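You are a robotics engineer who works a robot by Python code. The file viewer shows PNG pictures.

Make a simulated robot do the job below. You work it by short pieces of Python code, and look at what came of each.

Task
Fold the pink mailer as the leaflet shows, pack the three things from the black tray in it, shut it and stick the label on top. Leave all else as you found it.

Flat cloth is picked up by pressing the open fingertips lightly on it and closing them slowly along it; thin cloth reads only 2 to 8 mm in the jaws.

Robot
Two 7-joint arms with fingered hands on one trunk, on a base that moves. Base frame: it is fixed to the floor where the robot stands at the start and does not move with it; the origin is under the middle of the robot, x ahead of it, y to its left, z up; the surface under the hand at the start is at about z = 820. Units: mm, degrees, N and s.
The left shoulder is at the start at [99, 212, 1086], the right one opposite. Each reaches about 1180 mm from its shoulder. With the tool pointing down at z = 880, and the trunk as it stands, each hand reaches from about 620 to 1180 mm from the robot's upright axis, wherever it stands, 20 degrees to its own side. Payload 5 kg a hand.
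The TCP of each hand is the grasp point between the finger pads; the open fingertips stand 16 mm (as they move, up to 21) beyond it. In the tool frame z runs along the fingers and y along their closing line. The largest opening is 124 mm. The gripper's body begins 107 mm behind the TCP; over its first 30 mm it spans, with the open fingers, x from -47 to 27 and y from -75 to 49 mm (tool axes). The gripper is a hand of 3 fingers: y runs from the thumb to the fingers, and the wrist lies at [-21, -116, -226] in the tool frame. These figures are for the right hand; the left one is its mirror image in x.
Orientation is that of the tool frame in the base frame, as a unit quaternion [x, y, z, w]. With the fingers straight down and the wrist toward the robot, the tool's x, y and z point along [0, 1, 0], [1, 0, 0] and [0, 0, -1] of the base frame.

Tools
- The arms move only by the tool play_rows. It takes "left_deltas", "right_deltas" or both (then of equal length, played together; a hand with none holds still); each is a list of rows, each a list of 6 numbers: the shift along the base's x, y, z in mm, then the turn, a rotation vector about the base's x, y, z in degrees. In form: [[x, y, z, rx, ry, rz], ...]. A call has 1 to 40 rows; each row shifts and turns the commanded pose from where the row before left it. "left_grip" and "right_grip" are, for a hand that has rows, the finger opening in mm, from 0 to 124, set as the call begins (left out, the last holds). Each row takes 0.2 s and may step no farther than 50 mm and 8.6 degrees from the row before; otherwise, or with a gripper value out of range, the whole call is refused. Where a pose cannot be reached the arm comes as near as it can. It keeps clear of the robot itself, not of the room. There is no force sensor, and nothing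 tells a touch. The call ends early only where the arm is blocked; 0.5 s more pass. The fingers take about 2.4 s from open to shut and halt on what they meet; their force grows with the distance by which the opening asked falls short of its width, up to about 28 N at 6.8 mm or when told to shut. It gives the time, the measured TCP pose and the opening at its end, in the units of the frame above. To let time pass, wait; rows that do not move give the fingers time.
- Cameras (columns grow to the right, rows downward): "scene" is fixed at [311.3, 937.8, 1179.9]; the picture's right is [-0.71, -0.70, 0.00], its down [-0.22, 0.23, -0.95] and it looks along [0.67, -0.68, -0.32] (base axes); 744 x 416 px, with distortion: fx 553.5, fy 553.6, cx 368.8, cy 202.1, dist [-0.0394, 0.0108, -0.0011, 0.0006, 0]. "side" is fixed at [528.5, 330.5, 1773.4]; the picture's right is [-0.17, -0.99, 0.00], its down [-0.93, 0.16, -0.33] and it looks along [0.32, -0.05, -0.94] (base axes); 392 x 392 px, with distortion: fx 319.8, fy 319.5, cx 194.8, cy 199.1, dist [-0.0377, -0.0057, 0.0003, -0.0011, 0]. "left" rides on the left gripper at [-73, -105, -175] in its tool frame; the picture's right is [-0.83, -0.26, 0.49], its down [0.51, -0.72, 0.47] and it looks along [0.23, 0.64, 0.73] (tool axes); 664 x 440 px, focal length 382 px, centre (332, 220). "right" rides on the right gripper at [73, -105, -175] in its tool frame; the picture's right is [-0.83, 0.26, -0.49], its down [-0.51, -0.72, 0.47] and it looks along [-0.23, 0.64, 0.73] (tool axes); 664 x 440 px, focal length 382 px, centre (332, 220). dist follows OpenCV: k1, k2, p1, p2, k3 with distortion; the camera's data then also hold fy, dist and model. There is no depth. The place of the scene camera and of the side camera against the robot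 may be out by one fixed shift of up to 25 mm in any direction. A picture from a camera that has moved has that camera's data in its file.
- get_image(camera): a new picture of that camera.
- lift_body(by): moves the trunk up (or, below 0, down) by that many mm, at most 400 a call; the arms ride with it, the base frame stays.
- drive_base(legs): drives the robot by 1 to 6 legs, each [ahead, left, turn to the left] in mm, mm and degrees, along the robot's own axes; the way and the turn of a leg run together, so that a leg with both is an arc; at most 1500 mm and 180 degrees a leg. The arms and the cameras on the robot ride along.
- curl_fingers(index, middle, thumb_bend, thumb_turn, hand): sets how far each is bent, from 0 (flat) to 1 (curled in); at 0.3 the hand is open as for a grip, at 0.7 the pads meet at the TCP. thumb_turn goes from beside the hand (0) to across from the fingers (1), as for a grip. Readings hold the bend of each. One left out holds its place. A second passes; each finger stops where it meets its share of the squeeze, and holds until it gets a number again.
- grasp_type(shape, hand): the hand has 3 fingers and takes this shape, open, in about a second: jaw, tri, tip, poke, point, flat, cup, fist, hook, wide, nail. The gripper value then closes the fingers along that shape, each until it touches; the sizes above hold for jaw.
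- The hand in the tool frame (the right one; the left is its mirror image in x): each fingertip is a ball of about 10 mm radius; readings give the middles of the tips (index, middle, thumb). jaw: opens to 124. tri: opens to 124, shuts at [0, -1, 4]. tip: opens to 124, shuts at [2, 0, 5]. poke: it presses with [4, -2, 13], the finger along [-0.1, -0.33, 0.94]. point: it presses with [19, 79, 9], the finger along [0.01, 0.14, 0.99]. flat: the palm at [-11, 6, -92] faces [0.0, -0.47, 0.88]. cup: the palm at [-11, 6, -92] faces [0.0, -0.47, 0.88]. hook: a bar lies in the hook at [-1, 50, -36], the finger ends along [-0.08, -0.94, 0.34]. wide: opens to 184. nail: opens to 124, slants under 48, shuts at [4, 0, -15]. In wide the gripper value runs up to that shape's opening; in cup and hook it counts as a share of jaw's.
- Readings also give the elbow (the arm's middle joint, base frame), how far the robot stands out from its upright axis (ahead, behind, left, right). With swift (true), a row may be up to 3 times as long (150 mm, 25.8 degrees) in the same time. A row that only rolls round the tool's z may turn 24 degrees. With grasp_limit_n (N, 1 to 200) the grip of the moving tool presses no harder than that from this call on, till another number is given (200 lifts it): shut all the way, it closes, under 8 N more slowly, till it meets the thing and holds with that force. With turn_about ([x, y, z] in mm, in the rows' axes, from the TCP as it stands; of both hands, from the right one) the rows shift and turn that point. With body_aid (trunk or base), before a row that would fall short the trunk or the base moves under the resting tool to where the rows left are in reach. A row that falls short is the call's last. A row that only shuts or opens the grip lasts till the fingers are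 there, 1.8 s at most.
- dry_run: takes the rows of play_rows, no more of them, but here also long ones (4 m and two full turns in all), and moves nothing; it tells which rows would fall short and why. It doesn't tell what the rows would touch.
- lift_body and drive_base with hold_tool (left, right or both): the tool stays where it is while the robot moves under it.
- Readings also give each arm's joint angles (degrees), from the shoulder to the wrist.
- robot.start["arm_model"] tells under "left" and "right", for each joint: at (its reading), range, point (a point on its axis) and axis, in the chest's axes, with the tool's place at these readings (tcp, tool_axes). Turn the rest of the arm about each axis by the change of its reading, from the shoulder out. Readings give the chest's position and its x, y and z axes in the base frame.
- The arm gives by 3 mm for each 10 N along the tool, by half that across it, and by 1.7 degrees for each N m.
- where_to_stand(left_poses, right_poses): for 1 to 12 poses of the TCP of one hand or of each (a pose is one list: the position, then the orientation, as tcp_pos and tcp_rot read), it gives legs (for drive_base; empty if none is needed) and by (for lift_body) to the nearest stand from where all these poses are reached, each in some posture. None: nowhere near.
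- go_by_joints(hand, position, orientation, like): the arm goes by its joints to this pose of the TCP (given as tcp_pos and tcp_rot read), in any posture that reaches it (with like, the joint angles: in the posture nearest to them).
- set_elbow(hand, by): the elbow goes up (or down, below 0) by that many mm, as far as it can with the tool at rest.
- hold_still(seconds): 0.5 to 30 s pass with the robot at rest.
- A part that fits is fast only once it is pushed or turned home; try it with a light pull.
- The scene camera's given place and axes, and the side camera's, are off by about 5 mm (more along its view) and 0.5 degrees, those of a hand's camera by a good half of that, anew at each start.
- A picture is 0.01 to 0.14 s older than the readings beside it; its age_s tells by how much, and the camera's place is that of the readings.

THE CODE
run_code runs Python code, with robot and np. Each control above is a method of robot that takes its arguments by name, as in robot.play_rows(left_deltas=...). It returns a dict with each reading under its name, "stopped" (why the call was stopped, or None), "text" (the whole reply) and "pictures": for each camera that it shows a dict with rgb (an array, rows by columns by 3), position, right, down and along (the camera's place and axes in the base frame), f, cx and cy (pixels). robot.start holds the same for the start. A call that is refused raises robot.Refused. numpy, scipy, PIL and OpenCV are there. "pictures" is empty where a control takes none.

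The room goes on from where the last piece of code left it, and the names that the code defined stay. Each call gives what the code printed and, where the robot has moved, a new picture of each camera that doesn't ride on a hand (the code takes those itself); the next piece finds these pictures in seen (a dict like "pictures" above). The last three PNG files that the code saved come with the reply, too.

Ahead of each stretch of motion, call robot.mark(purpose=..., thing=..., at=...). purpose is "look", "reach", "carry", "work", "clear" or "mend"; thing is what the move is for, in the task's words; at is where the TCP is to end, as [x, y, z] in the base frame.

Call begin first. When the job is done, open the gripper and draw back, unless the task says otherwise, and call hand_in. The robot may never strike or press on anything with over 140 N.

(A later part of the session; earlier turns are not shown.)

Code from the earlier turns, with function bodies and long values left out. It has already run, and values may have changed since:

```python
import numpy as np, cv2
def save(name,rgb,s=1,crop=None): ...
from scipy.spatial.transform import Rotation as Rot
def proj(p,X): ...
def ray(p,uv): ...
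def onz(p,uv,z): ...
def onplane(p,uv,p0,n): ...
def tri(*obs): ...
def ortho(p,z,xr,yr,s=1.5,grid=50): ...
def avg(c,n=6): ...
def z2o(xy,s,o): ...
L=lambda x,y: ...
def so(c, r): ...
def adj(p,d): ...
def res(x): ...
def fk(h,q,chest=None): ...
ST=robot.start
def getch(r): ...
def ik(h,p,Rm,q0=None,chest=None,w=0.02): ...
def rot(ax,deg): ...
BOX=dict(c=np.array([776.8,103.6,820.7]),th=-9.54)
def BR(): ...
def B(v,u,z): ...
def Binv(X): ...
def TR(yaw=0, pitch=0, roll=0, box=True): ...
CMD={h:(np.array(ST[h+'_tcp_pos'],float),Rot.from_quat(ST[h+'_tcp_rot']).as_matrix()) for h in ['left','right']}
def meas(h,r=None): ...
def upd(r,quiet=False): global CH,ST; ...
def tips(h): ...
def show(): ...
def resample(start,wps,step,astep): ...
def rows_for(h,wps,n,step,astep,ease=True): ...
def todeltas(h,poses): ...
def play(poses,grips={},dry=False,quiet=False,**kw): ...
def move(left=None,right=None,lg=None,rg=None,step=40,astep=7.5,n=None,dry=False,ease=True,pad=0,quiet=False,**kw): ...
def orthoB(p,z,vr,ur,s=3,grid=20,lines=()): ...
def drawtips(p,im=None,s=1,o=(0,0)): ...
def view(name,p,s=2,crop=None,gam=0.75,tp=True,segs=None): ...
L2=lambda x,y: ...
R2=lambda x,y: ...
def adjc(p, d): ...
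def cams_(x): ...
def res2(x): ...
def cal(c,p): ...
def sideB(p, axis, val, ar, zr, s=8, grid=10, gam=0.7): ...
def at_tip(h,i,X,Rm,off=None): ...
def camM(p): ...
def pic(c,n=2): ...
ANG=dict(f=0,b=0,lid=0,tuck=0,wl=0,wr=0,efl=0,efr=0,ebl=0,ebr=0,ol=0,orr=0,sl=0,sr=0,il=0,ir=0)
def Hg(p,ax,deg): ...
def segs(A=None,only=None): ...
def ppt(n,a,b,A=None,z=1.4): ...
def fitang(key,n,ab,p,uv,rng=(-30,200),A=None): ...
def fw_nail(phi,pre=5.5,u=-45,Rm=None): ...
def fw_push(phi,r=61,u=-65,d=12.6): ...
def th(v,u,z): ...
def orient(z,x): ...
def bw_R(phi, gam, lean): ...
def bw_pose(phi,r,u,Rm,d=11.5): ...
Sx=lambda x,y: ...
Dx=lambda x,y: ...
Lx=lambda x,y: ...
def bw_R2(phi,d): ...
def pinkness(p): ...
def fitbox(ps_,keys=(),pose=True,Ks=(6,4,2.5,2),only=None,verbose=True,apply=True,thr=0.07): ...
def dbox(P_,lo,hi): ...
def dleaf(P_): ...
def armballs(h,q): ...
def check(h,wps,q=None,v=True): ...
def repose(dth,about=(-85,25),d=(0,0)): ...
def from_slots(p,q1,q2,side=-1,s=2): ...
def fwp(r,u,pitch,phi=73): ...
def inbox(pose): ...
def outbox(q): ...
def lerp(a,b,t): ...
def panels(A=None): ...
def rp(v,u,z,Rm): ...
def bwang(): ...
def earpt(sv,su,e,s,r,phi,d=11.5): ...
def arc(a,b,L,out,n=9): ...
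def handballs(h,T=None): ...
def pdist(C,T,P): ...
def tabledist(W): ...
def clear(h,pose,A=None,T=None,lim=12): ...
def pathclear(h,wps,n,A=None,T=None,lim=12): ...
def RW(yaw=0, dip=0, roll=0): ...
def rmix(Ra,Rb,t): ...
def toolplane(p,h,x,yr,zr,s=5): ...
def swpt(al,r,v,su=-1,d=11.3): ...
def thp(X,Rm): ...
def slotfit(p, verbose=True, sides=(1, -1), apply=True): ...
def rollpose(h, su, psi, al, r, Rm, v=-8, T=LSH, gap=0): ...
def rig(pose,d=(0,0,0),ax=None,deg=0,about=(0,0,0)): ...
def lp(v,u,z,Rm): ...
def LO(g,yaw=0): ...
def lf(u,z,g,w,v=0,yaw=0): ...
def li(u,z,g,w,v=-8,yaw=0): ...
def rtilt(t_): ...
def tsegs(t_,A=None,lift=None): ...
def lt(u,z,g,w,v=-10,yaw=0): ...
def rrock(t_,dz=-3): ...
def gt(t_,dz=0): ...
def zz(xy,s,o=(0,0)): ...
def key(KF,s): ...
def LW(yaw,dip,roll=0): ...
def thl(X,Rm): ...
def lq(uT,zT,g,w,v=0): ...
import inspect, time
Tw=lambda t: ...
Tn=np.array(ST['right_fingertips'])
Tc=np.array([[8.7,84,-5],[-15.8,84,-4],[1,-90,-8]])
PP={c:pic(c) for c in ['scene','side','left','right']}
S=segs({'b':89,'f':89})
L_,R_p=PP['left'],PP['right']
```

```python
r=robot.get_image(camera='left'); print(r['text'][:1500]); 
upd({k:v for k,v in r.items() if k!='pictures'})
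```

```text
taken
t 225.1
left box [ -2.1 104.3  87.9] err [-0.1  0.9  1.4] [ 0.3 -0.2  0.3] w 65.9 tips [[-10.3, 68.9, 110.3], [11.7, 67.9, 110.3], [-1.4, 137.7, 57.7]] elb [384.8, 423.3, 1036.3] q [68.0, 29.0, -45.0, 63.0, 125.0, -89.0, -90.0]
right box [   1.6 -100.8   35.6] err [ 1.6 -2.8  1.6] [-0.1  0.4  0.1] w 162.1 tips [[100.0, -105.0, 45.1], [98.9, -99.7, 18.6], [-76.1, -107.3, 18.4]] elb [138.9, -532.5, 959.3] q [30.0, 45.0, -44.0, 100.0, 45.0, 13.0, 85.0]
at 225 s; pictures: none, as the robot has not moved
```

```python
def campose(h):
    p=robot.get_image(camera=h)['pictures'][h]; sx=1 if h=='right' else -1
    Rc=np.array([[-0.83,0.26*sx,-0.49*sx],[-0.51*sx,-0.72,0.47],[-0.23*sx,0.64,0.73]]).T
    Rw=np.array([p['right'],p['down'],p['along']]).T
    U,_,Vt=np.linalg.svd(Rw@Rc.T); Rm=U@Vt
    return np.array(p['position'])-Rm@[73*sx,-105,-175],Rm
for h in ('left','right'):
    p_,R_=campose(h); print(h,Binv(p_),np.degrees(Rot.from_matrix(R_@meas(h)[1].T).as_rotvec()).round(2), Binv(meas(h)[0]))
```

```text
left [ -1.01 104.69  86.97] [-0.1   0.05  0.13] [ -2.14 104.29  87.9 ]
right [   1.5  -101.18   36.06] [-0.07  0.03 -0.1 ] [   1.61 -100.8    35.6 ]
at 225 s; pictures: none, as the robot has not moved
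```

```python
oL=(370,160); oR=(110,220)
for n,a,b in [('flap front end',(140,195),(66,720)),('FL wall top',(335,425),(125,835)),('FR wall top',(112,112),(437,700)),('front wall top R',(150,95),(405,775)),('front wall top L',(388,385),(120,875))]:
    X,e=tri((L_,zz(a,4,oL)),(R_p,zz(b,4,oR))); print(n,Binv(X).round(1),np.round(e,1))
BOX0=dict(BOX)
repose(2.2,about=(0,0),d=(8.5,9.5)); ANG.update(f=84,b=90,orr=90,ol=90,efl=90,efr=90,ebl=90,ebr=90)
S=segs()
view('a.png',PP['left'],2,segs=S)
view('b.png',PP['side'],6,crop=(240,120,392,290),segs=S)
view('c.png',PP['right'],2,segs=S)
```

```text
flap front end [-63.3  84.4 100.6] [0.1 0. ]
FL wall top [-72.8 131.3  76.6] [4.  2.6]
FR wall top [ -60.7 -100.    75.3] [ 4.  10.7]
front wall top R [ -69.9 -102.5   74.5] [2.4 7. ]
front wall top L [-80.2 122.5  74. ] [3.5 2.4]
at 225 s; pictures: a.png, b.png, c.png
```

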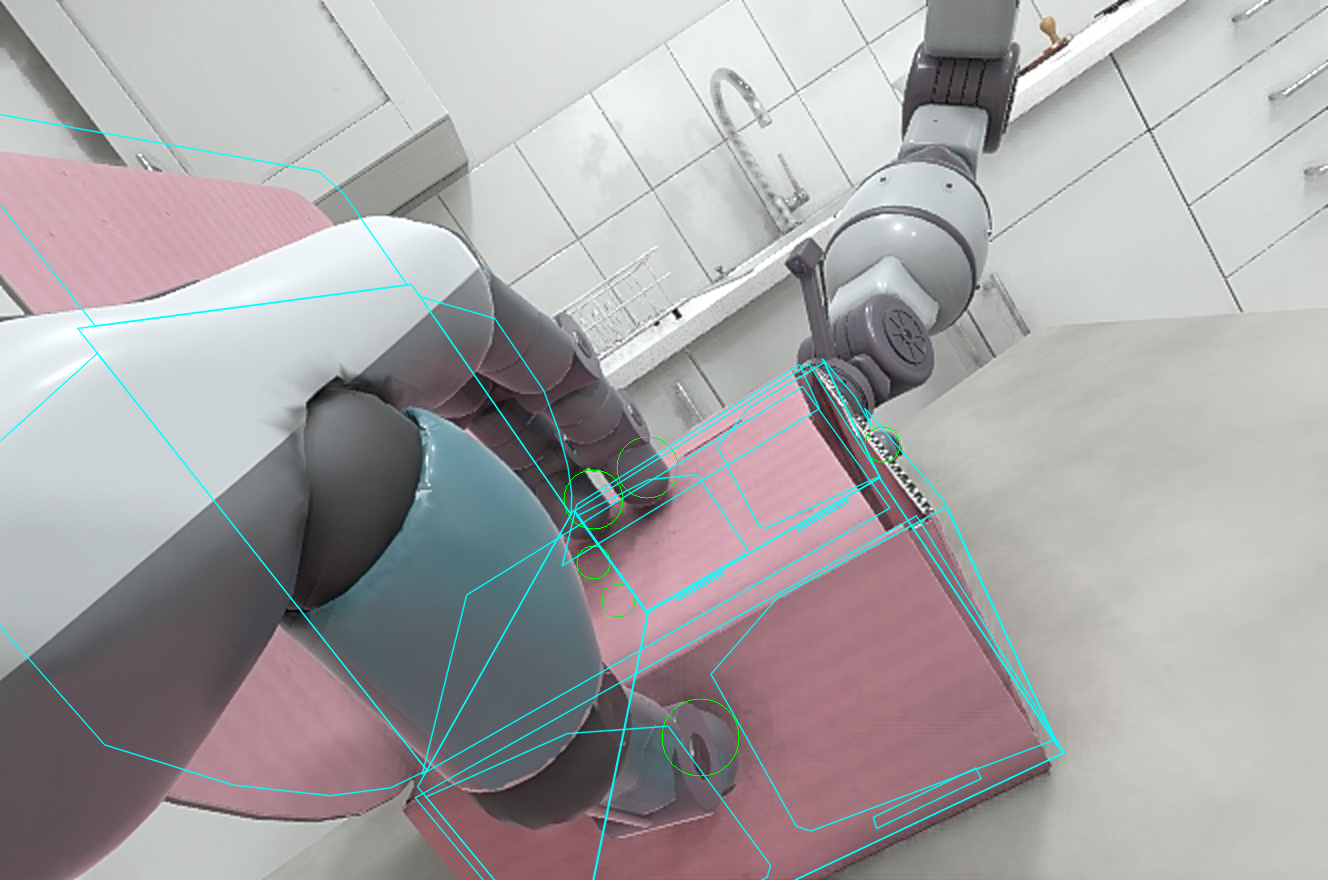

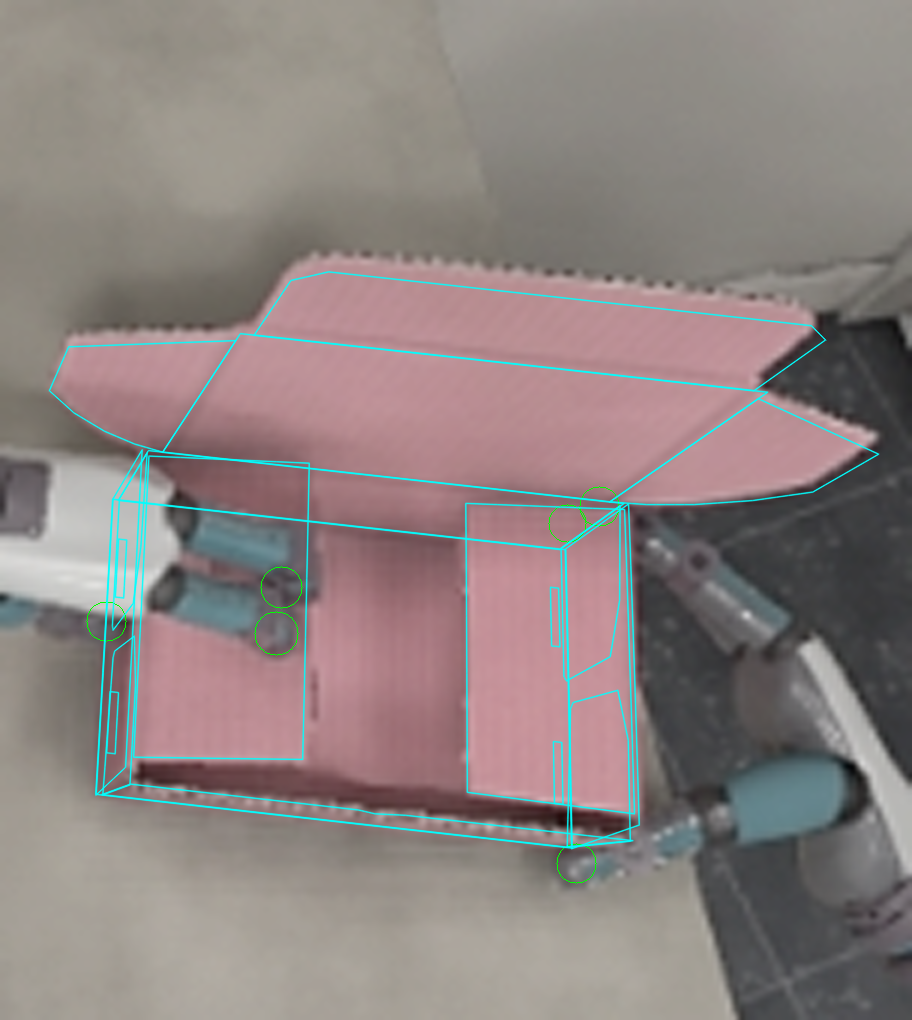

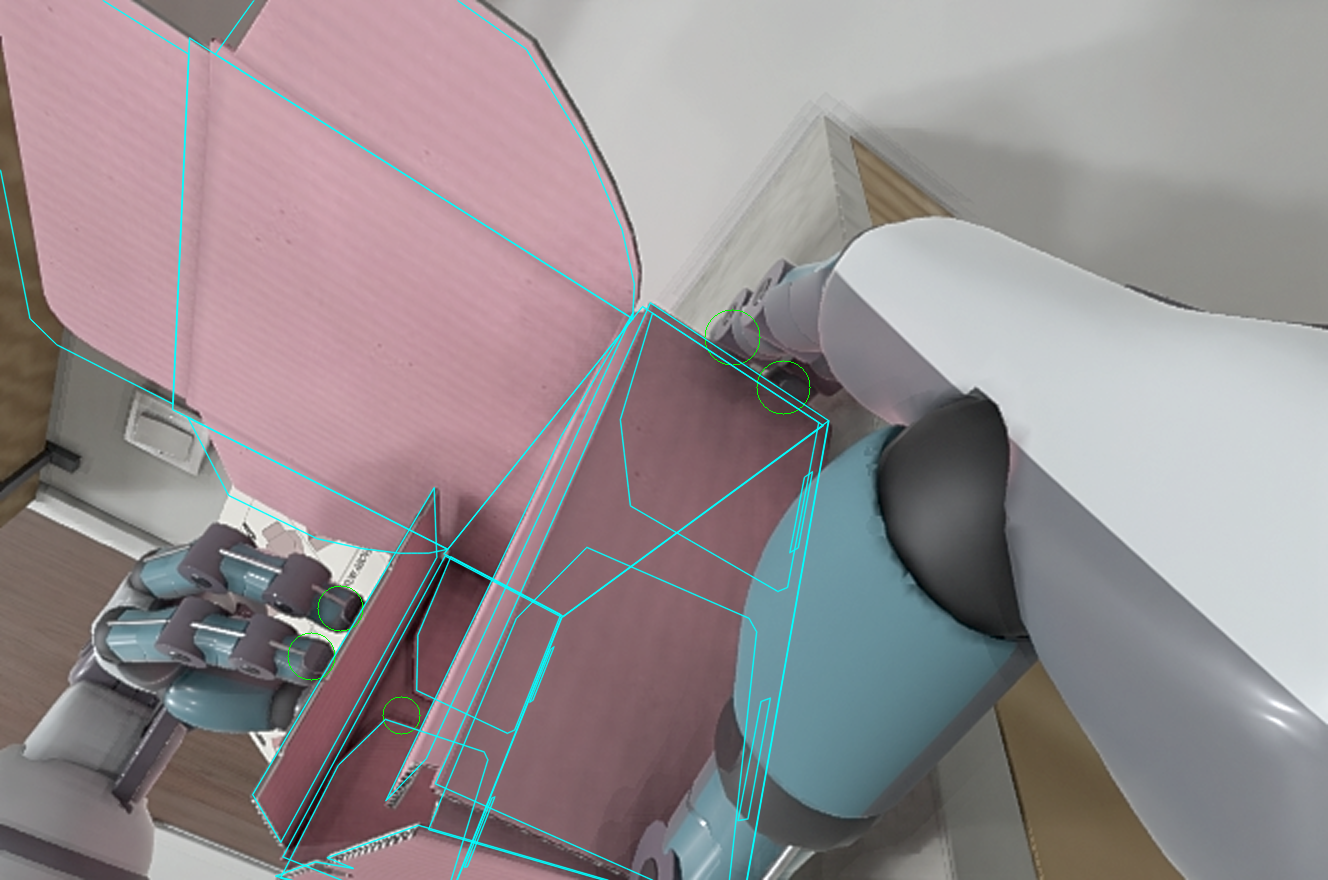

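```python
show()
def LT(w): return np.array([[-8.5,10+w/2,4.5],[16,10+w/2,5],[0,-10-w/2,4]])*[-1,1,1]   # as right-hand coords (mirrored inside handballs)
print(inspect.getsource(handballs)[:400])
def flapang(pose,w,h='left'):
    T=np.array([[8.5,10+w/2,4.5],[-16,10+w/2,5],[0,-10-w/2,4]]); k='l' if h=='left' else 'r'
    for ps_ in np.arange(40,185,1.):
        A={'s'+k:ps_/2,'i'+k:ps_/2}; c=clear(h,pose,A,T,lim=0)
        if 'i'+k not in c:
            # must be the side where the flap is under the fingers
            if ps_>60: return ps_,clear(h,pose,A,T,lim=6)
    return None
for zT,g,w in [(57,51,64),(57,55,55),(50,68,48),(42,80,45),(34,88,36),(27,93,28),(24,92,16),(22,90,8)]:
    po=lq(130.4,zT,g,w,v=-6); tp=Binv(po[0]+np.array([[-8.5,10+w/2,4.5],[0,-10-w/2,4]])@po[1].T)
    H=np.array([116,79.]); d=tp[0][1:]-H; r_=np.linalg.norm(d); ps_=np.degrees(np.arctan2(-d[0],d[1]))+np.degrees(np.arcsin(11/r_))
    A={'sl':ps_/2,'il':ps_/2}
    print(zT,g,w,tp.round(0).tolist(),'r',round(r_),'psi',round(ps_),clear('left',po,A,np.array([[8.5,10+w/2,4.5],[-16,10+w/2,5],[0,-10-w/2,4]]),lim=5))
check('left',[lq(130.4,zT,g,w,v=-6) for zT,g,w in [(57,55,55),(42,80,45),(27,93,28),(22,88,8)]]);
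```

```text
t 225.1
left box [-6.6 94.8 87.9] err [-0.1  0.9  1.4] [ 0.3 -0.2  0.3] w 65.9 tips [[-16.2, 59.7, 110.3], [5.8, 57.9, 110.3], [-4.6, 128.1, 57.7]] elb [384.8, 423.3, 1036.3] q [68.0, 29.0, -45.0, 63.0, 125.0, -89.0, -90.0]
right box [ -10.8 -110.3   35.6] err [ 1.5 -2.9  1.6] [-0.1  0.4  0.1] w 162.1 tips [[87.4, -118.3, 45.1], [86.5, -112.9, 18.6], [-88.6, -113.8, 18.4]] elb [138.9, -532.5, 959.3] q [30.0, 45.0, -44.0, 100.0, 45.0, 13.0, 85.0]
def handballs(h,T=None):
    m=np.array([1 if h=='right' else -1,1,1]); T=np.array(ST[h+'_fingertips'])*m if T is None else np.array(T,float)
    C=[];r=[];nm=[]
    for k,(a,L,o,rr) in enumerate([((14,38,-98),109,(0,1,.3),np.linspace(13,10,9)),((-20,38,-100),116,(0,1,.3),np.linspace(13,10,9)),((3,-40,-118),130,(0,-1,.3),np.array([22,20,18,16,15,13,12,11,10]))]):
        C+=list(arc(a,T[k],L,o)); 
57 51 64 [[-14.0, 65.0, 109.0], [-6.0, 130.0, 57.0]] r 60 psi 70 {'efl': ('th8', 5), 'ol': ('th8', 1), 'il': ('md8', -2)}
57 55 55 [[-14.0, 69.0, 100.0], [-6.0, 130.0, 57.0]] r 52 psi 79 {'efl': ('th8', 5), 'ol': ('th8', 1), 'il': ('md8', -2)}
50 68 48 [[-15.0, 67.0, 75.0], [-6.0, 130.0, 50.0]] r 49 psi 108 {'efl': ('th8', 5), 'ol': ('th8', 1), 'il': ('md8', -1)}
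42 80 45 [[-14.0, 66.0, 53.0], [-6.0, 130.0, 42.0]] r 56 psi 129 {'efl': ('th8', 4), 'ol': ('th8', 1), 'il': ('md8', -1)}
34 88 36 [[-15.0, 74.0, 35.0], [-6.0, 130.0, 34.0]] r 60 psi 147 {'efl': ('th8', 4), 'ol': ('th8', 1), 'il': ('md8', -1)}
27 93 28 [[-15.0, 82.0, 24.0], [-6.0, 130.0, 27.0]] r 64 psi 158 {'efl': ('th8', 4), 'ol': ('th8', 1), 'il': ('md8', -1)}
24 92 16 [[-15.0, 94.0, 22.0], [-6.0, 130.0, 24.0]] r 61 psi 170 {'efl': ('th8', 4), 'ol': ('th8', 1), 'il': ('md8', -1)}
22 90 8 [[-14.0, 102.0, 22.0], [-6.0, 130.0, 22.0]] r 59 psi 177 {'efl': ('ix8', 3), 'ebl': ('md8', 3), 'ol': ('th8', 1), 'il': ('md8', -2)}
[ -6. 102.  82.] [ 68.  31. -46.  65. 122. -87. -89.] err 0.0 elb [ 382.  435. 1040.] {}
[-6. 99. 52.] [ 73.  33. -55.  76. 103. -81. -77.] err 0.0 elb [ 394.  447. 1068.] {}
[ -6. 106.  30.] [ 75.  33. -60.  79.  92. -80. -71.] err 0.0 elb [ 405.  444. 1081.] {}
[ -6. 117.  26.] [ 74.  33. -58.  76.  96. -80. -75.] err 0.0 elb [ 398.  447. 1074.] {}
at 225 s; pictures: none, as the robot has not moved
```

```python
robot.mark(purpose='work',thing='left inner flap of the pink mailer',at=lq(130.4,27,88,30,v=-6)[0].tolist())
play({'left':[lq(129.5,55,57,56,v=-6),lq(130.2,52,64,54,v=-6),lq(130.4,49,71,54,v=-6),lq(130.4,45,77,54,v=-6)]},{'left':54},quiet=True,grasp_limit_n=200)
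play({'left':[lq(130.4,39,82,44,v=-6),lq(130.4,33,86,34,v=-6),lq(130.4,28,88,30,v=-6)]},{'left':30})
PP={c:pic(c) for c in ['side','left','right']}
ANG.update(sl=77,il=77)
S=segs()
view('a.png',PP['left'],2,segs=None)
view('b.png',PP['side'],6,crop=(240,120,392,290),segs=None)
view('c.png',PP['right'],2,segs=None)
```

```text
t 227.6
left box [ -6.  106.4  35.3] err [-0.   0.8  2.4] [ 0.  -0.1  0.3] w 31.0 tips [[-14.8, 88.5, 33.7], [9.6, 84.4, 33.1], [-6.7, 126.5, 32.0]] elb [400.3, 449.0, 1078.8] q [75.0, 33.0, -59.0, 78.0, 97.0, -80.0, -73.0]
right box [ -10.6 -108.8   35.6] err [ 1.7 -1.3  1.6] [ 0.   0.2 -0.1] w 161.4 tips [[87.0, -117.9, 43.6], [85.0, -110.9, 19.6], [-88.4, -112.0, 18.2]] elb [134.2, -534.8, 959.3] q [30.0, 45.0, -43.0, 100.0, 45.0, 13.0, 85.0]
at 228 s; pictures: scene, side, a.png, b.png, c.png
```

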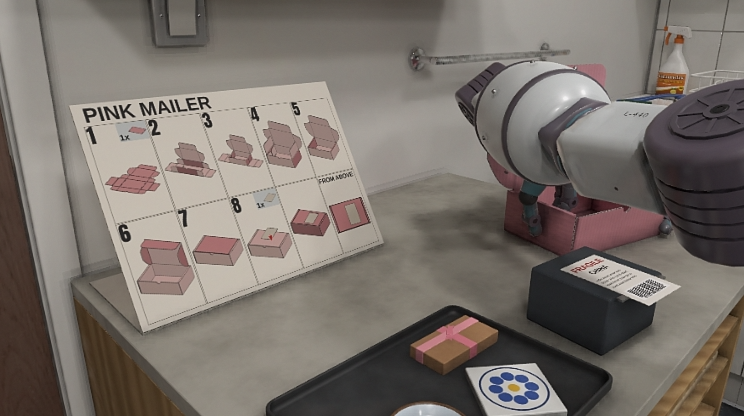

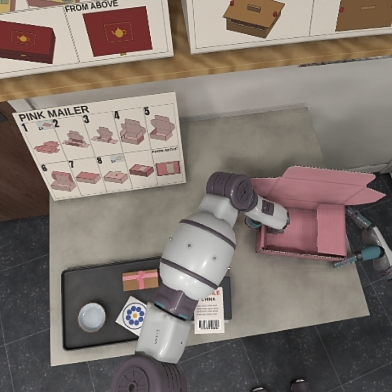

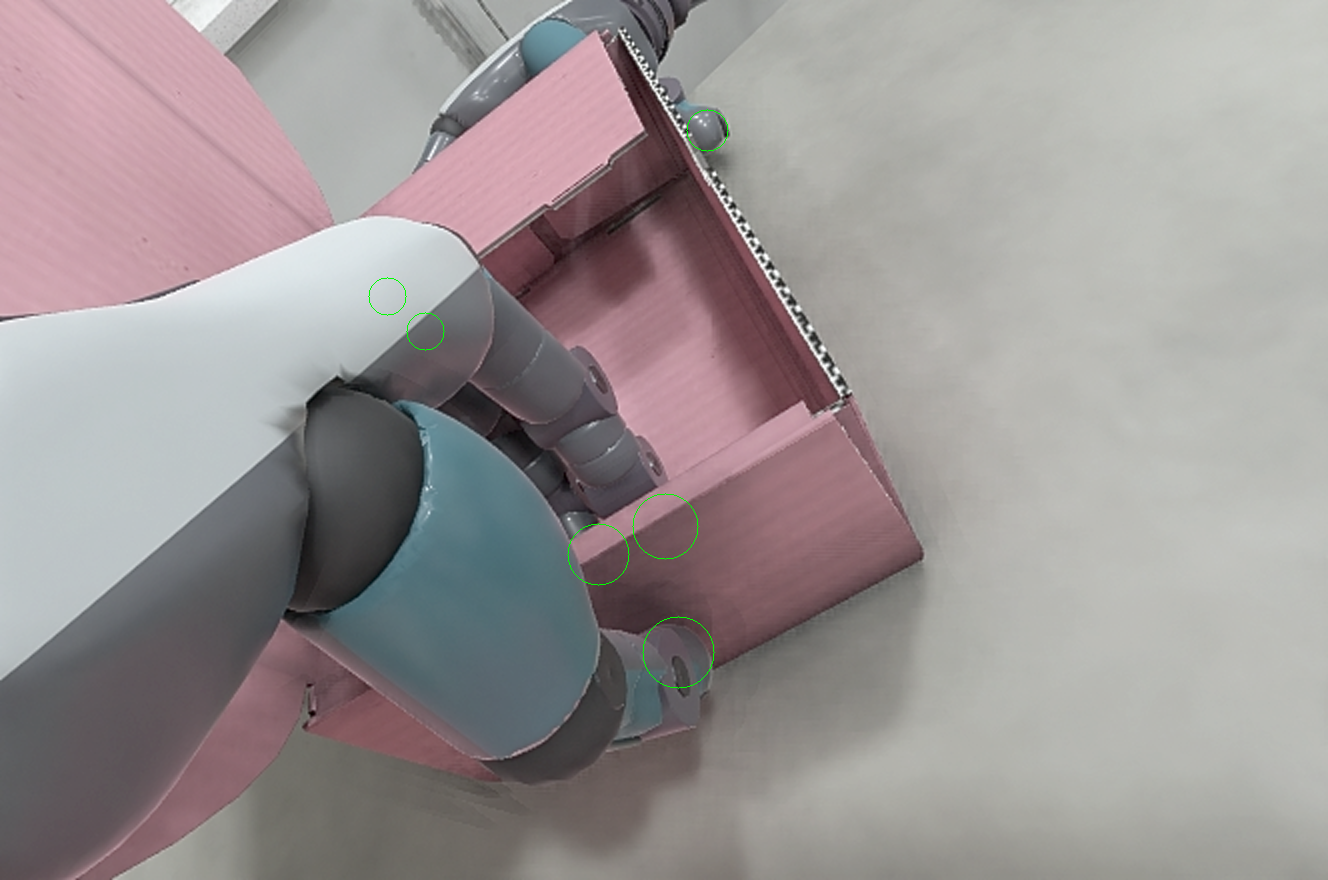

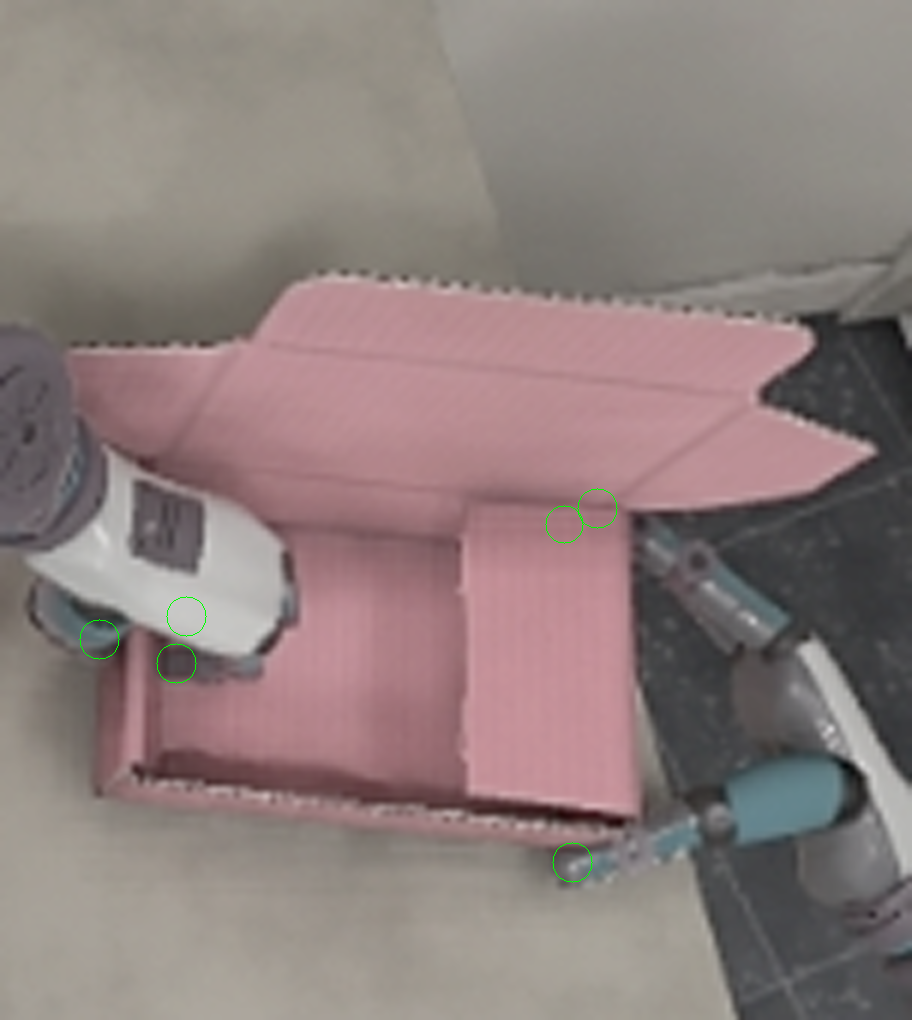

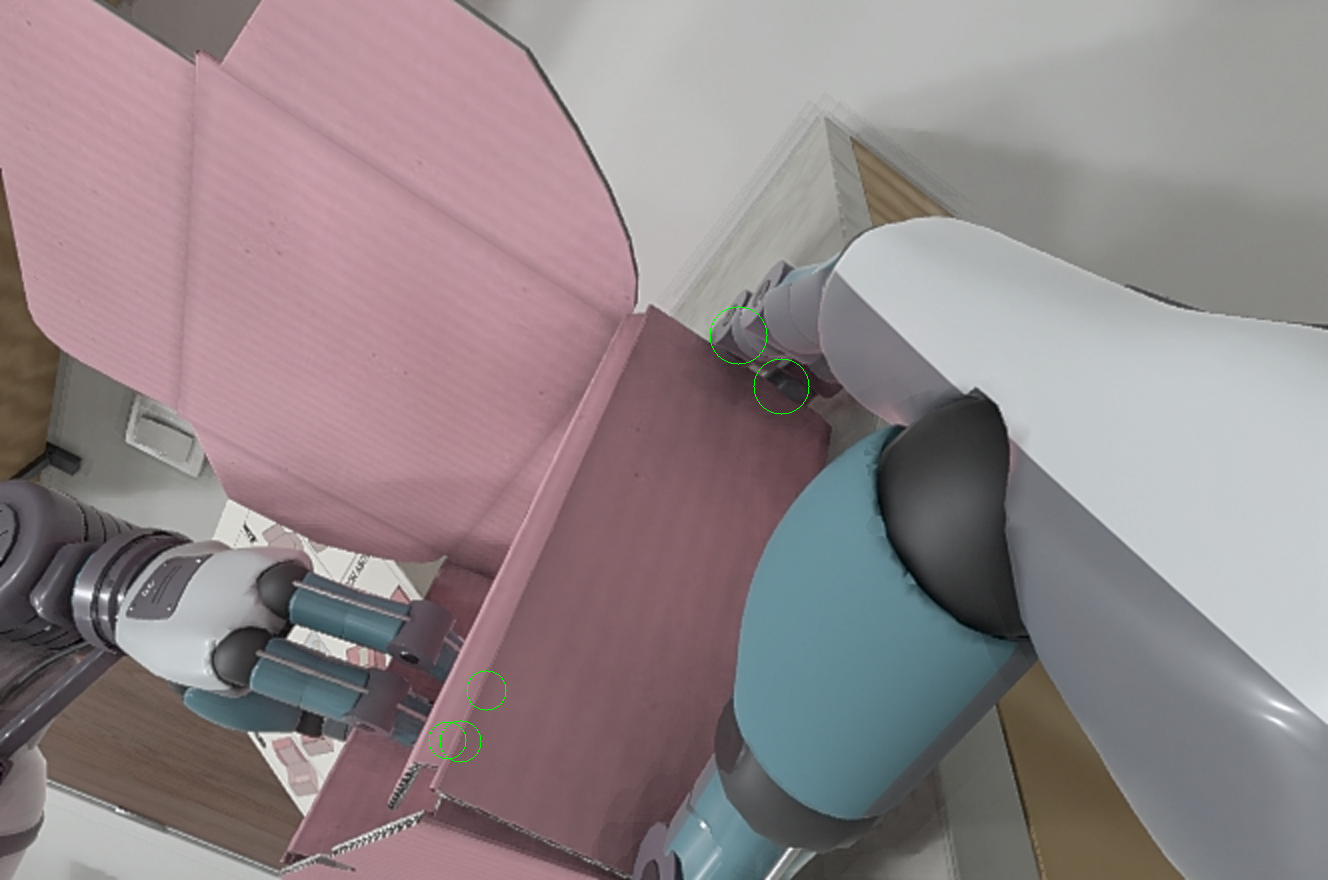

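```python
L_=PP['left']
print(ST['left_fingertips'],ST['left_bend'])
print('FL bottom',Binv(onz(L_,zz((923,557),2),820.5)),'edge',Binv(onz(L_,zz((718,668),2),820.5)))
print('top FL wall',Binv(onz(L_,zz((835,416),2),897)))
print('front top L',Binv(onz(L_,zz((852,396),2),896)),'front top R',Binv(onz(L_,zz((622,30),2),896)))
S=segs(only=['base','ol','il','f','b','or','ir','slot-1-1','slot-11'])
view('a.png',PP['left'],4,crop=(270,130,480,350),segs=S)
view('b.png',PP['side'],12,crop=(245,215,305,265),segs=S)
view('c.png',pic('scene',3),6,crop=(480,150,680,270),segs=S)
```

```text
[[-8.9, 17.7, 2.2], [15.5, 22.0, 3.0], [-0.6, -20.3, 2.6]] [0.66, 0.63, 0.6, 1.0]
FL bottom [-74.72 119.33   0.5 ] edge [ -4.76 120.55   0.5 ]
top FL wall [-76.04 119.21  77.  ]
front top L [-81.27 116.02  76.  ] front top R [ -79.42 -117.59   76.  ]
at 228 s; pictures: a.png, b.png, c.png
```

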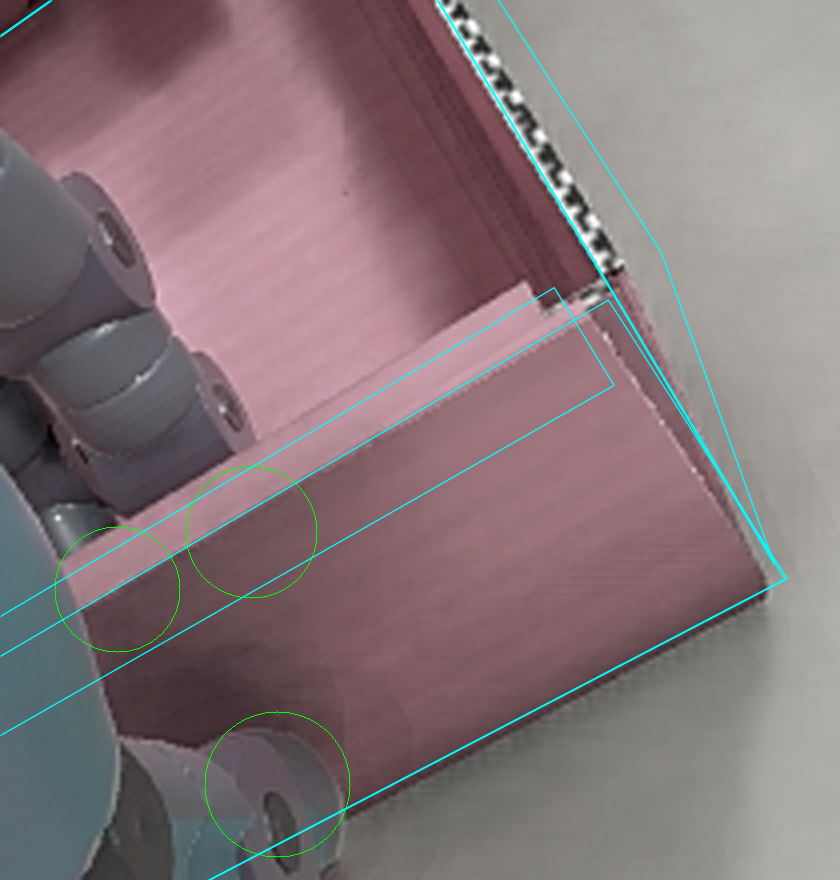

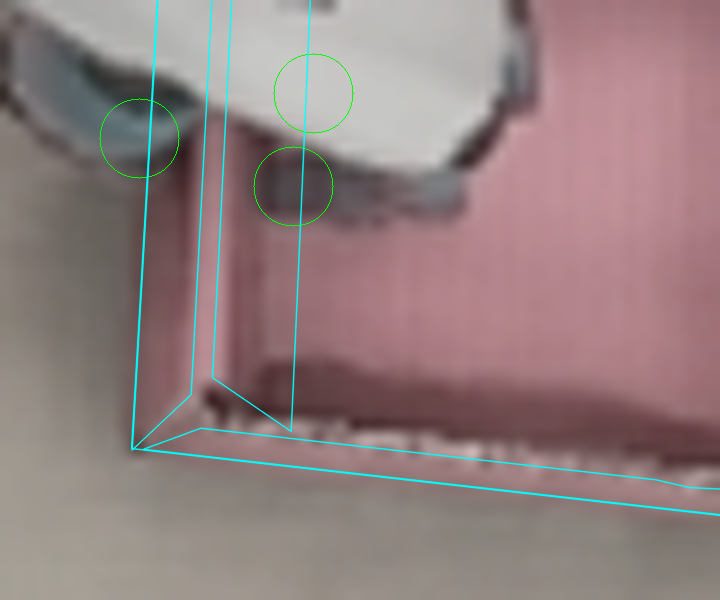

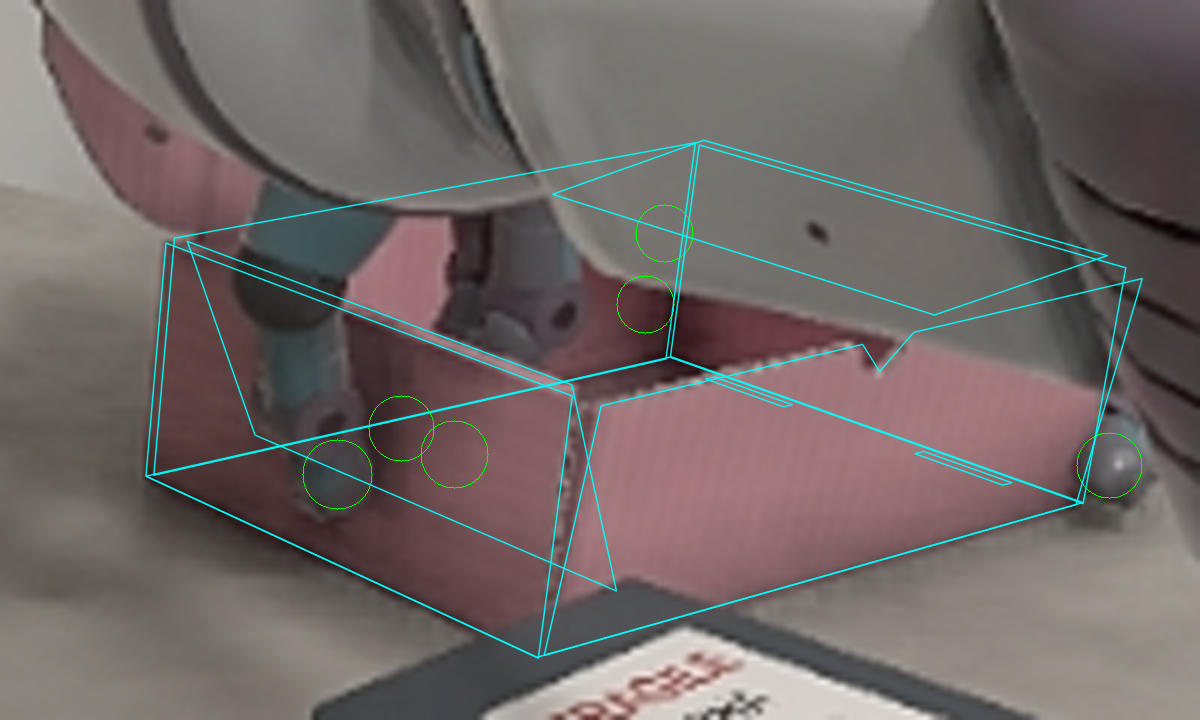

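```python
robot.mark(purpose='work',thing='left inner flap tabs into the slots',at=B(-6,115.5,25).tolist())
play({'left':[(B(-6,106.5,27),LO(92)),(B(-6,107,22.5),LO(94))]},quiet=False)
play({'left':[(B(-6,111,23),LO(91)),(B(-6,114.5,24),LO(88)),(B(-6,115.5,24.5),LO(86)),(B(-6,115.5,24.5),LO(86))]},{'left':0})
print(ST['left_fingertips'],ST['left_bend'])
PP={c:pic(c) for c in ['side','left','right']}
ANG.update(sl=90,il=89,f=88)
S=segs(only=['base','ol','il','f','b','or','ir'])
view('a.png',PP['left'],2,segs=None)
view('b.png',PP['side'],12,crop=(245,215,305,265),segs=S)
view('c.png',PP['right'],2,segs=None)
```

```text
t 228.5
left box [ -4.7 105.7  24. ] err [ 1.3 -1.3  1.5] [ 0.3 -0.2  0.2] w 28.4 tips [[-12.5, 84.9, 18.6], [11.8, 82.8, 18.5], [-4.5, 129.8, 22.9]] elb [407.5, 446.3, 1087.4] q [76.0, 33.0, -63.0, 79.0, 92.0, -79.0, -70.0]
right box [ -10.6 -108.7   35.6] err [ 1.7 -1.3  1.6] [ 0.1  0.2 -0.1] w 161.3 tips [[86.9, -117.8, 43.6], [85.0, -110.8, 19.6], [-88.5, -111.9, 18.2]] elb [138.8, -533.5, 961.8] q [30.0, 45.0, -43.0, 100.0, 45.0, 13.0, 85.0]
t 229.8
left box [ -5.8 116.1  23.5] err [ 0.2  0.6 -1. ] [ 0.1  0.1 -0. ] w 14.3 tips [[-15.5, 105.0, 20.9], [10.0, 103.8, 22.3], [-7.5, 127.9, 21.6]] elb [398.2, 450.5, 1078.3] q [74.0, 34.0, -59.0, 75.0, 99.0, -79.0, -77.0]
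right box [ -10.3 -108.4   35.6] err [ 2.  -0.9  1.6] [0.  0.2 0. ] w 161.3 tips [[87.3, -117.3, 43.6], [85.3, -110.3, 19.6], [-88.1, -111.8, 18.2]] elb [138.4, -532.9, 962.4] q [30.0, 45.0, -44.0, 100.0, 45.0, 13.0, 85.0]
[[-9.7, 10.9, 3.4], [15.8, 12.2, 2.0], [-1.7, -11.9, 1.1]] [0.7, 0.7, 0.65, 1.0]
at 230 s; pictures: scene, side, a.png, b.png, c.png
```

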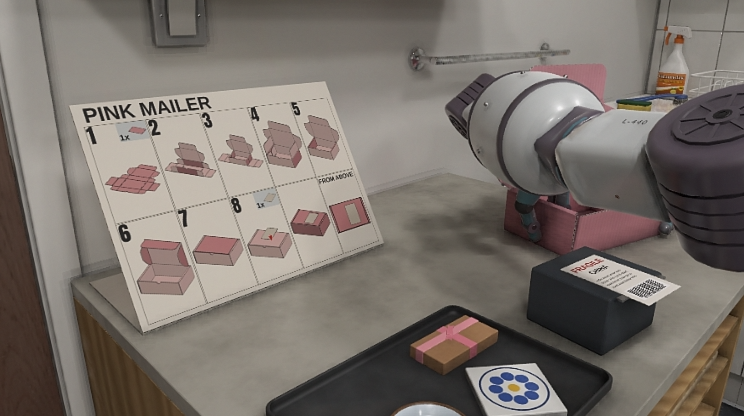

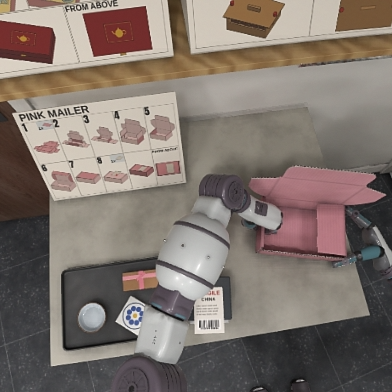

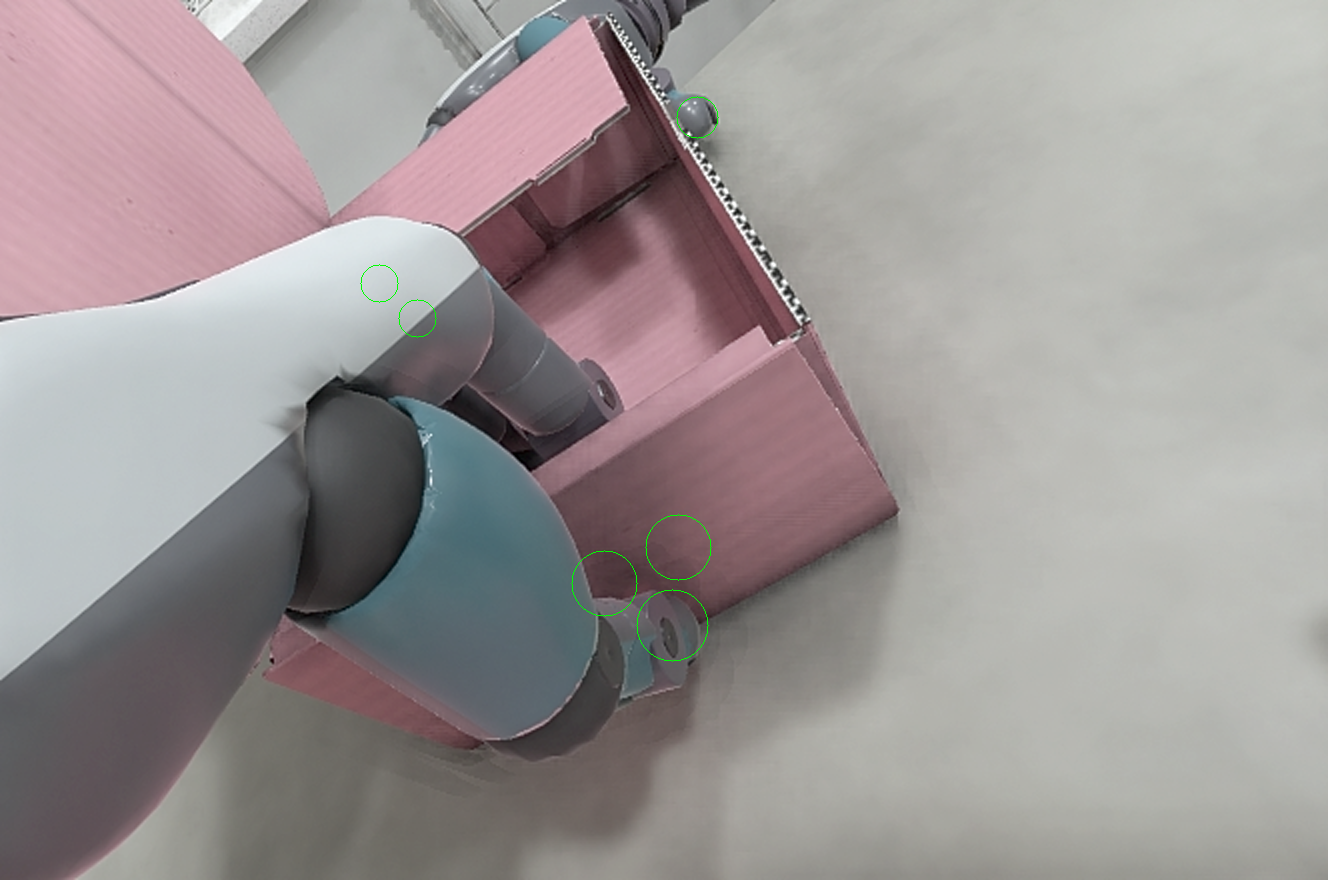

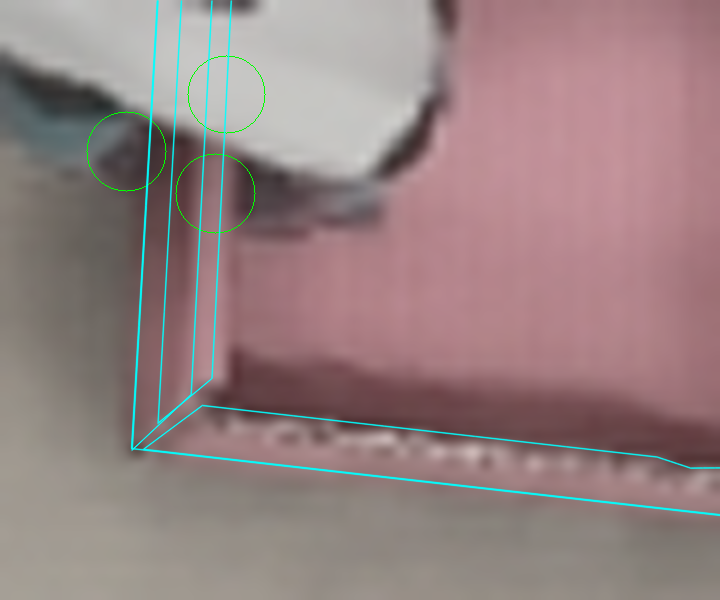

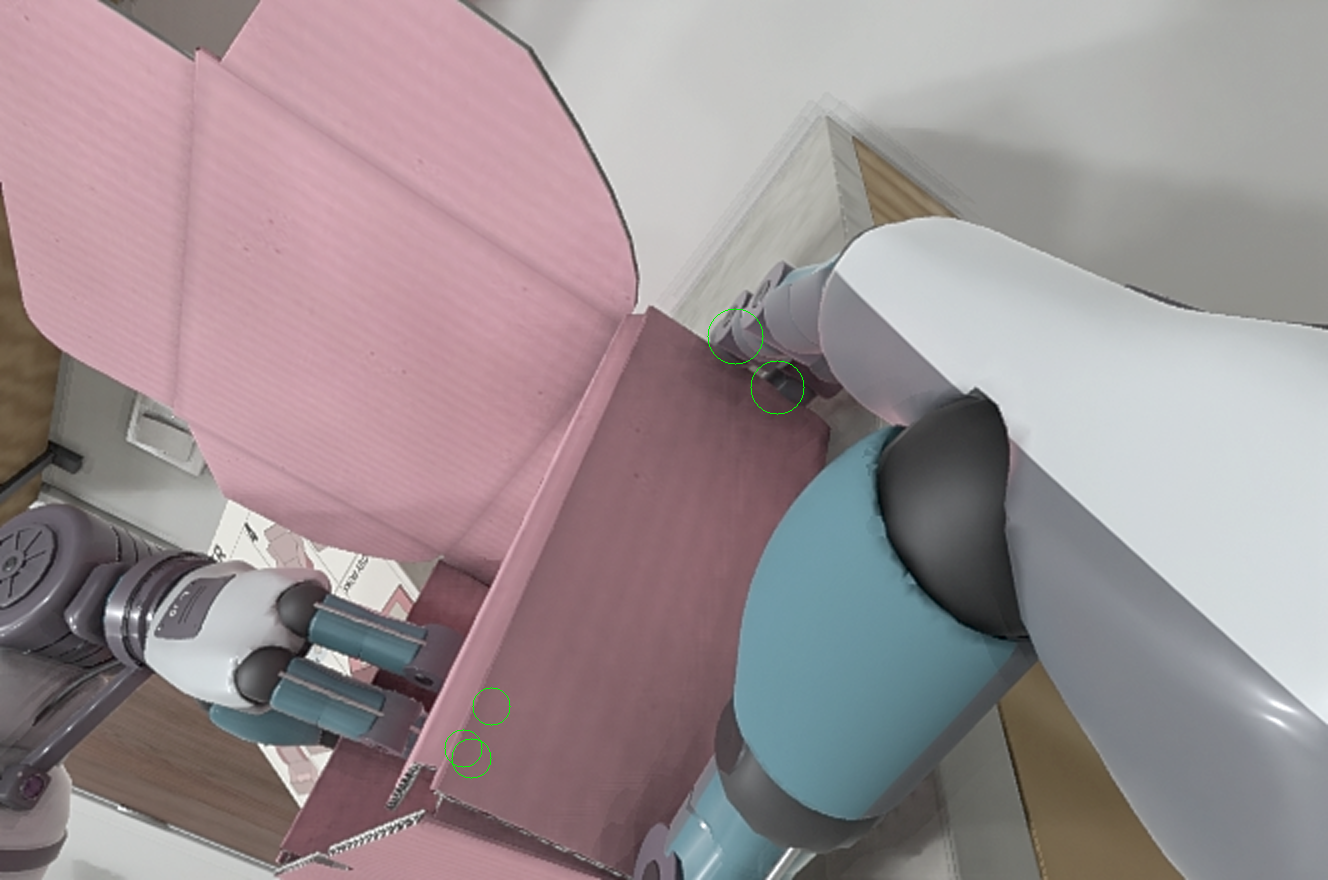

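```python
def RO(g,yaw=0):
    a=np.radians(g); return orient(rot([0,0,1],yaw)@[0,np.cos(a),-np.sin(a)],rot([0,0,1],yaw)@[-1,0,0])
def rq(uT,zT,g,w,v=0):
    Rm=RO(g); return (B(v,uT,zT)-Rm@[0,-10-w/2,4],Rm)
def JT(w):
    z=4.5 if w<=124 else 4.5-(w-124)/60*23
    return np.array([[8.5,10+w/2,z],[-16,10+w/2,z],[0,-10-w/2,z]])
Rc=CMD['right'][1]; print(Binv(CMD['right'][0]))
wa=[(B(-11,-168,42),Rc)]
wb=[(B(-8,-205,72),rmix(Rc,RO(40),.35)),(B(-2,-190,88),rmix(Rc,RO(40),.75)),rq(-178,34,40,96,v=0)]
A={'orr':50}
q=check('right',wa+wb+[rq(-150,48,48,96),rq(-130.4,52,58,80),rq(-130.4,45,77,54),rq(-130.4,25,94,30),rq(-130.4,25,86,8)])
C0=CMD['right']; CMD['right']=wa[-1]
ps=rows_for('right',wb,14,40,7.5); CMD['right']=C0
for k,p_ in enumerate(ps):
    w=max(96,184-(k+1)*10.4); print(k,Binv(p_[0]).round(0),w,clear('right',p_,A,JT(w),lim=15))
for al,g in [(50,40),(60,43),(70,47),(80,51),(90,56)]:
    a=np.radians(al); r_=52; uT=-119-r_*np.cos(a)-11.4*np.sin(a); zT=1.2+r_*np.sin(a)-11.4*np.cos(a)
    print(al,round(uT),round(zT),clear('right',rq(uT,zT,g,96),{'orr':al},JT(96),lim=15))
```

```text
[ -12.26 -107.43   34.  ]
[ -11. -168.   42.] [ 29.  52. -45. 101.  45.  18.  90.] err 0.0 elb [ 125. -574. 1003.] {}
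[  -8. -205.   72.] [ 40.  60. -53.  97.  24.  33.  87.] err 0.0 elb [ 159. -609. 1064.] {}
[  -2. -190.   88.] [ 51.  60. -58.  94.   1.  41.  77.] err 0.0 elb [ 202. -609. 1089.] {}
[   0. -144.   81.] [ 58.  57. -62.  94. -14.  40.  70.] err 0.0 elb [ 241. -593. 1091.] {}
[  -0. -110.   90.] [ 69.  57. -72.  98. -23.  32.  81.] err 0.0 elb [ 276. -590. 1121.] {}
[  0. -90.  82.] [ 82.  55. -86. 100. -34.  26.  96.] err 0.0 elb [ 316. -583. 1166.] {}
[  0. -95.  57.] [ 106.   49. -114.  101.  -54.   21.  124.] err 0.0 elb [ 384. -552. 1270.] {}
[   0. -105.   27.] [ 120.   38. -133.   99.  -64.   22.  145.] err 0.0 elb [ 444. -481. 1350.] {}
[   0. -117.   30.] [ 113.   45. -125.  100.  -60.   21.  134.] err 0.0 elb [ 408. -530. 1306.] {}
0 [ -11. -173.   46.] 173.6 {'or': ('ix8', 7), 'ir': ('ix8', 10)}
1 [ -10. -181.   53.] 163.2 {'or': ('md8', 8), 'ir': ('md8', 12)}
2 [  -9. -189.   59.] 152.8 {'or': ('md8', 10), 'ir': ('md8', 9)}
3 [  -9. -198.   66.] 142.4 {}
4 [  -8. -205.   72.] 132.0 {}
5 [  -7. -202.   75.] 121.6 {}
6 [  -6. -199.   78.] 111.2 {}
7 [  -4. -196.   82.] 100.8 {}
8 [  -3. -193.   85.] 96 {'wr': ('md6', 13)}
9 [  -2. -190.   88.] 96 {}
10 [  -1. -177.   86.] 96 {}
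11 [  -1. -162.   84.] 96 {}
12 [  -0. -150.   82.] 96 {'ir': ('md8', 8)}
13 [   0. -144.   81.] 96 {'or': ('th8', 13), 'ir': ('md8', 6)}
50 -161 34 {'or': ('th8', 1), 'ir': ('md8', 14)}
60 -155 41 {'or': ('th8', 1)}
70 -147 46 {'or': ('th8', 1)}
80 -139 50 {'efr': ('th8', 14), 'ebr': ('th8', 13), 'or': ('th8', 1)}
90 -130 53 {'efr': ('th8', 5), 'ebr': ('th8', 5), 'or': ('th8', 1)}
at 230 s; pictures: none, as the robot has not moved
```

```python
wb=[(B(-8,-203,72),rmix(Rc,RO(40),.35)),(B(-2,-190,92),rmix(Rc,RO(40),.75)),rq(-178,32,40,108,v=0)]
rest=[rq(-150,48,48,96),rq(-130.4,52,58,70),rq(-130.4,45,77,54),rq(-130.4,25,94,30),rq(-130.4,25,86,8)]
r=move(right=wa+wb+rest,n=32,dry=True)
```

```text
every row is in reach
right fingertips at the last pose, as now bent (base frame): [[685.0, -19.0, 867.0], [709.0, -26.0, 860.0], [662.0, -192.0, 848.0]]
at 230 s; pictures: scene, side
```

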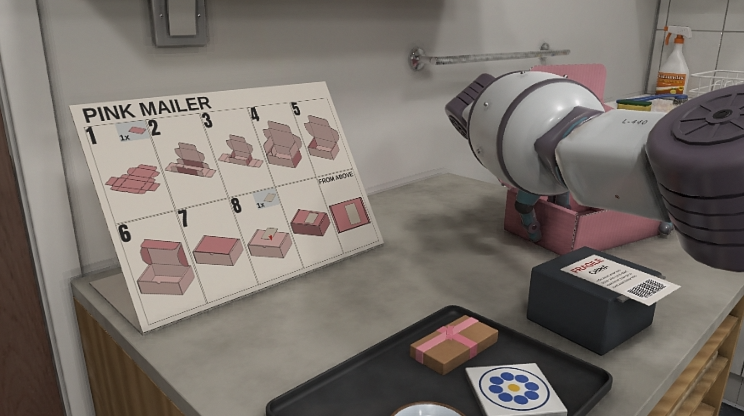

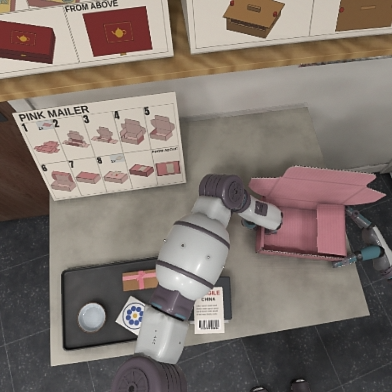

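```python
robot.mark(purpose='reach',thing='right side wall and inner flap of the pink mailer',at=wb[-1][0].tolist())
p0=CMD['right']
play({'right':[rig(p0,(0,-1,0)),rig(p0,(0,-7,1)),rig(p0,(0.5,-25,3)),rig(p0,(1,-48,6)),(B(-11,-172,43),Rc)]},{'right':184},quiet=False)
PP={c:pic(c,1) for c in ['side','left']}
view('a.png',PP['left'],2,segs=None)
view('b.png',PP['side'],6,crop=(240,120,392,290),segs=segs({'orr':52}))
```

```text
t 231.3
left box [ -6.6 114.9  24.4] err [-0.6 -0.6 -0.1] [-0.   0.2 -0.1] w 12.1 tips [[-15.4, 103.8, 20.9], [8.1, 101.1, 24.2], [-7.0, 127.1, 22.6]] elb [397.7, 448.9, 1078.7] q [74.0, 33.0, -59.0, 75.0, 99.0, -79.0, -77.0]
right box [  -7.6 -173.1   41.9] err [ 3.4 -1.1 -1.1] [-0.1 -0.1 -0.1] w 175.7 tips [[91.8, -188.3, 51.4], [94.0, -188.3, 26.4], [-104.5, -190.4, 41.1]] elb [128.7, -575.1, 1005.0] q [29.0, 53.0, -45.0, 101.0, 45.0, 18.0, 89.0]
at 231 s; pictures: scene, side, a.png, b.png
```

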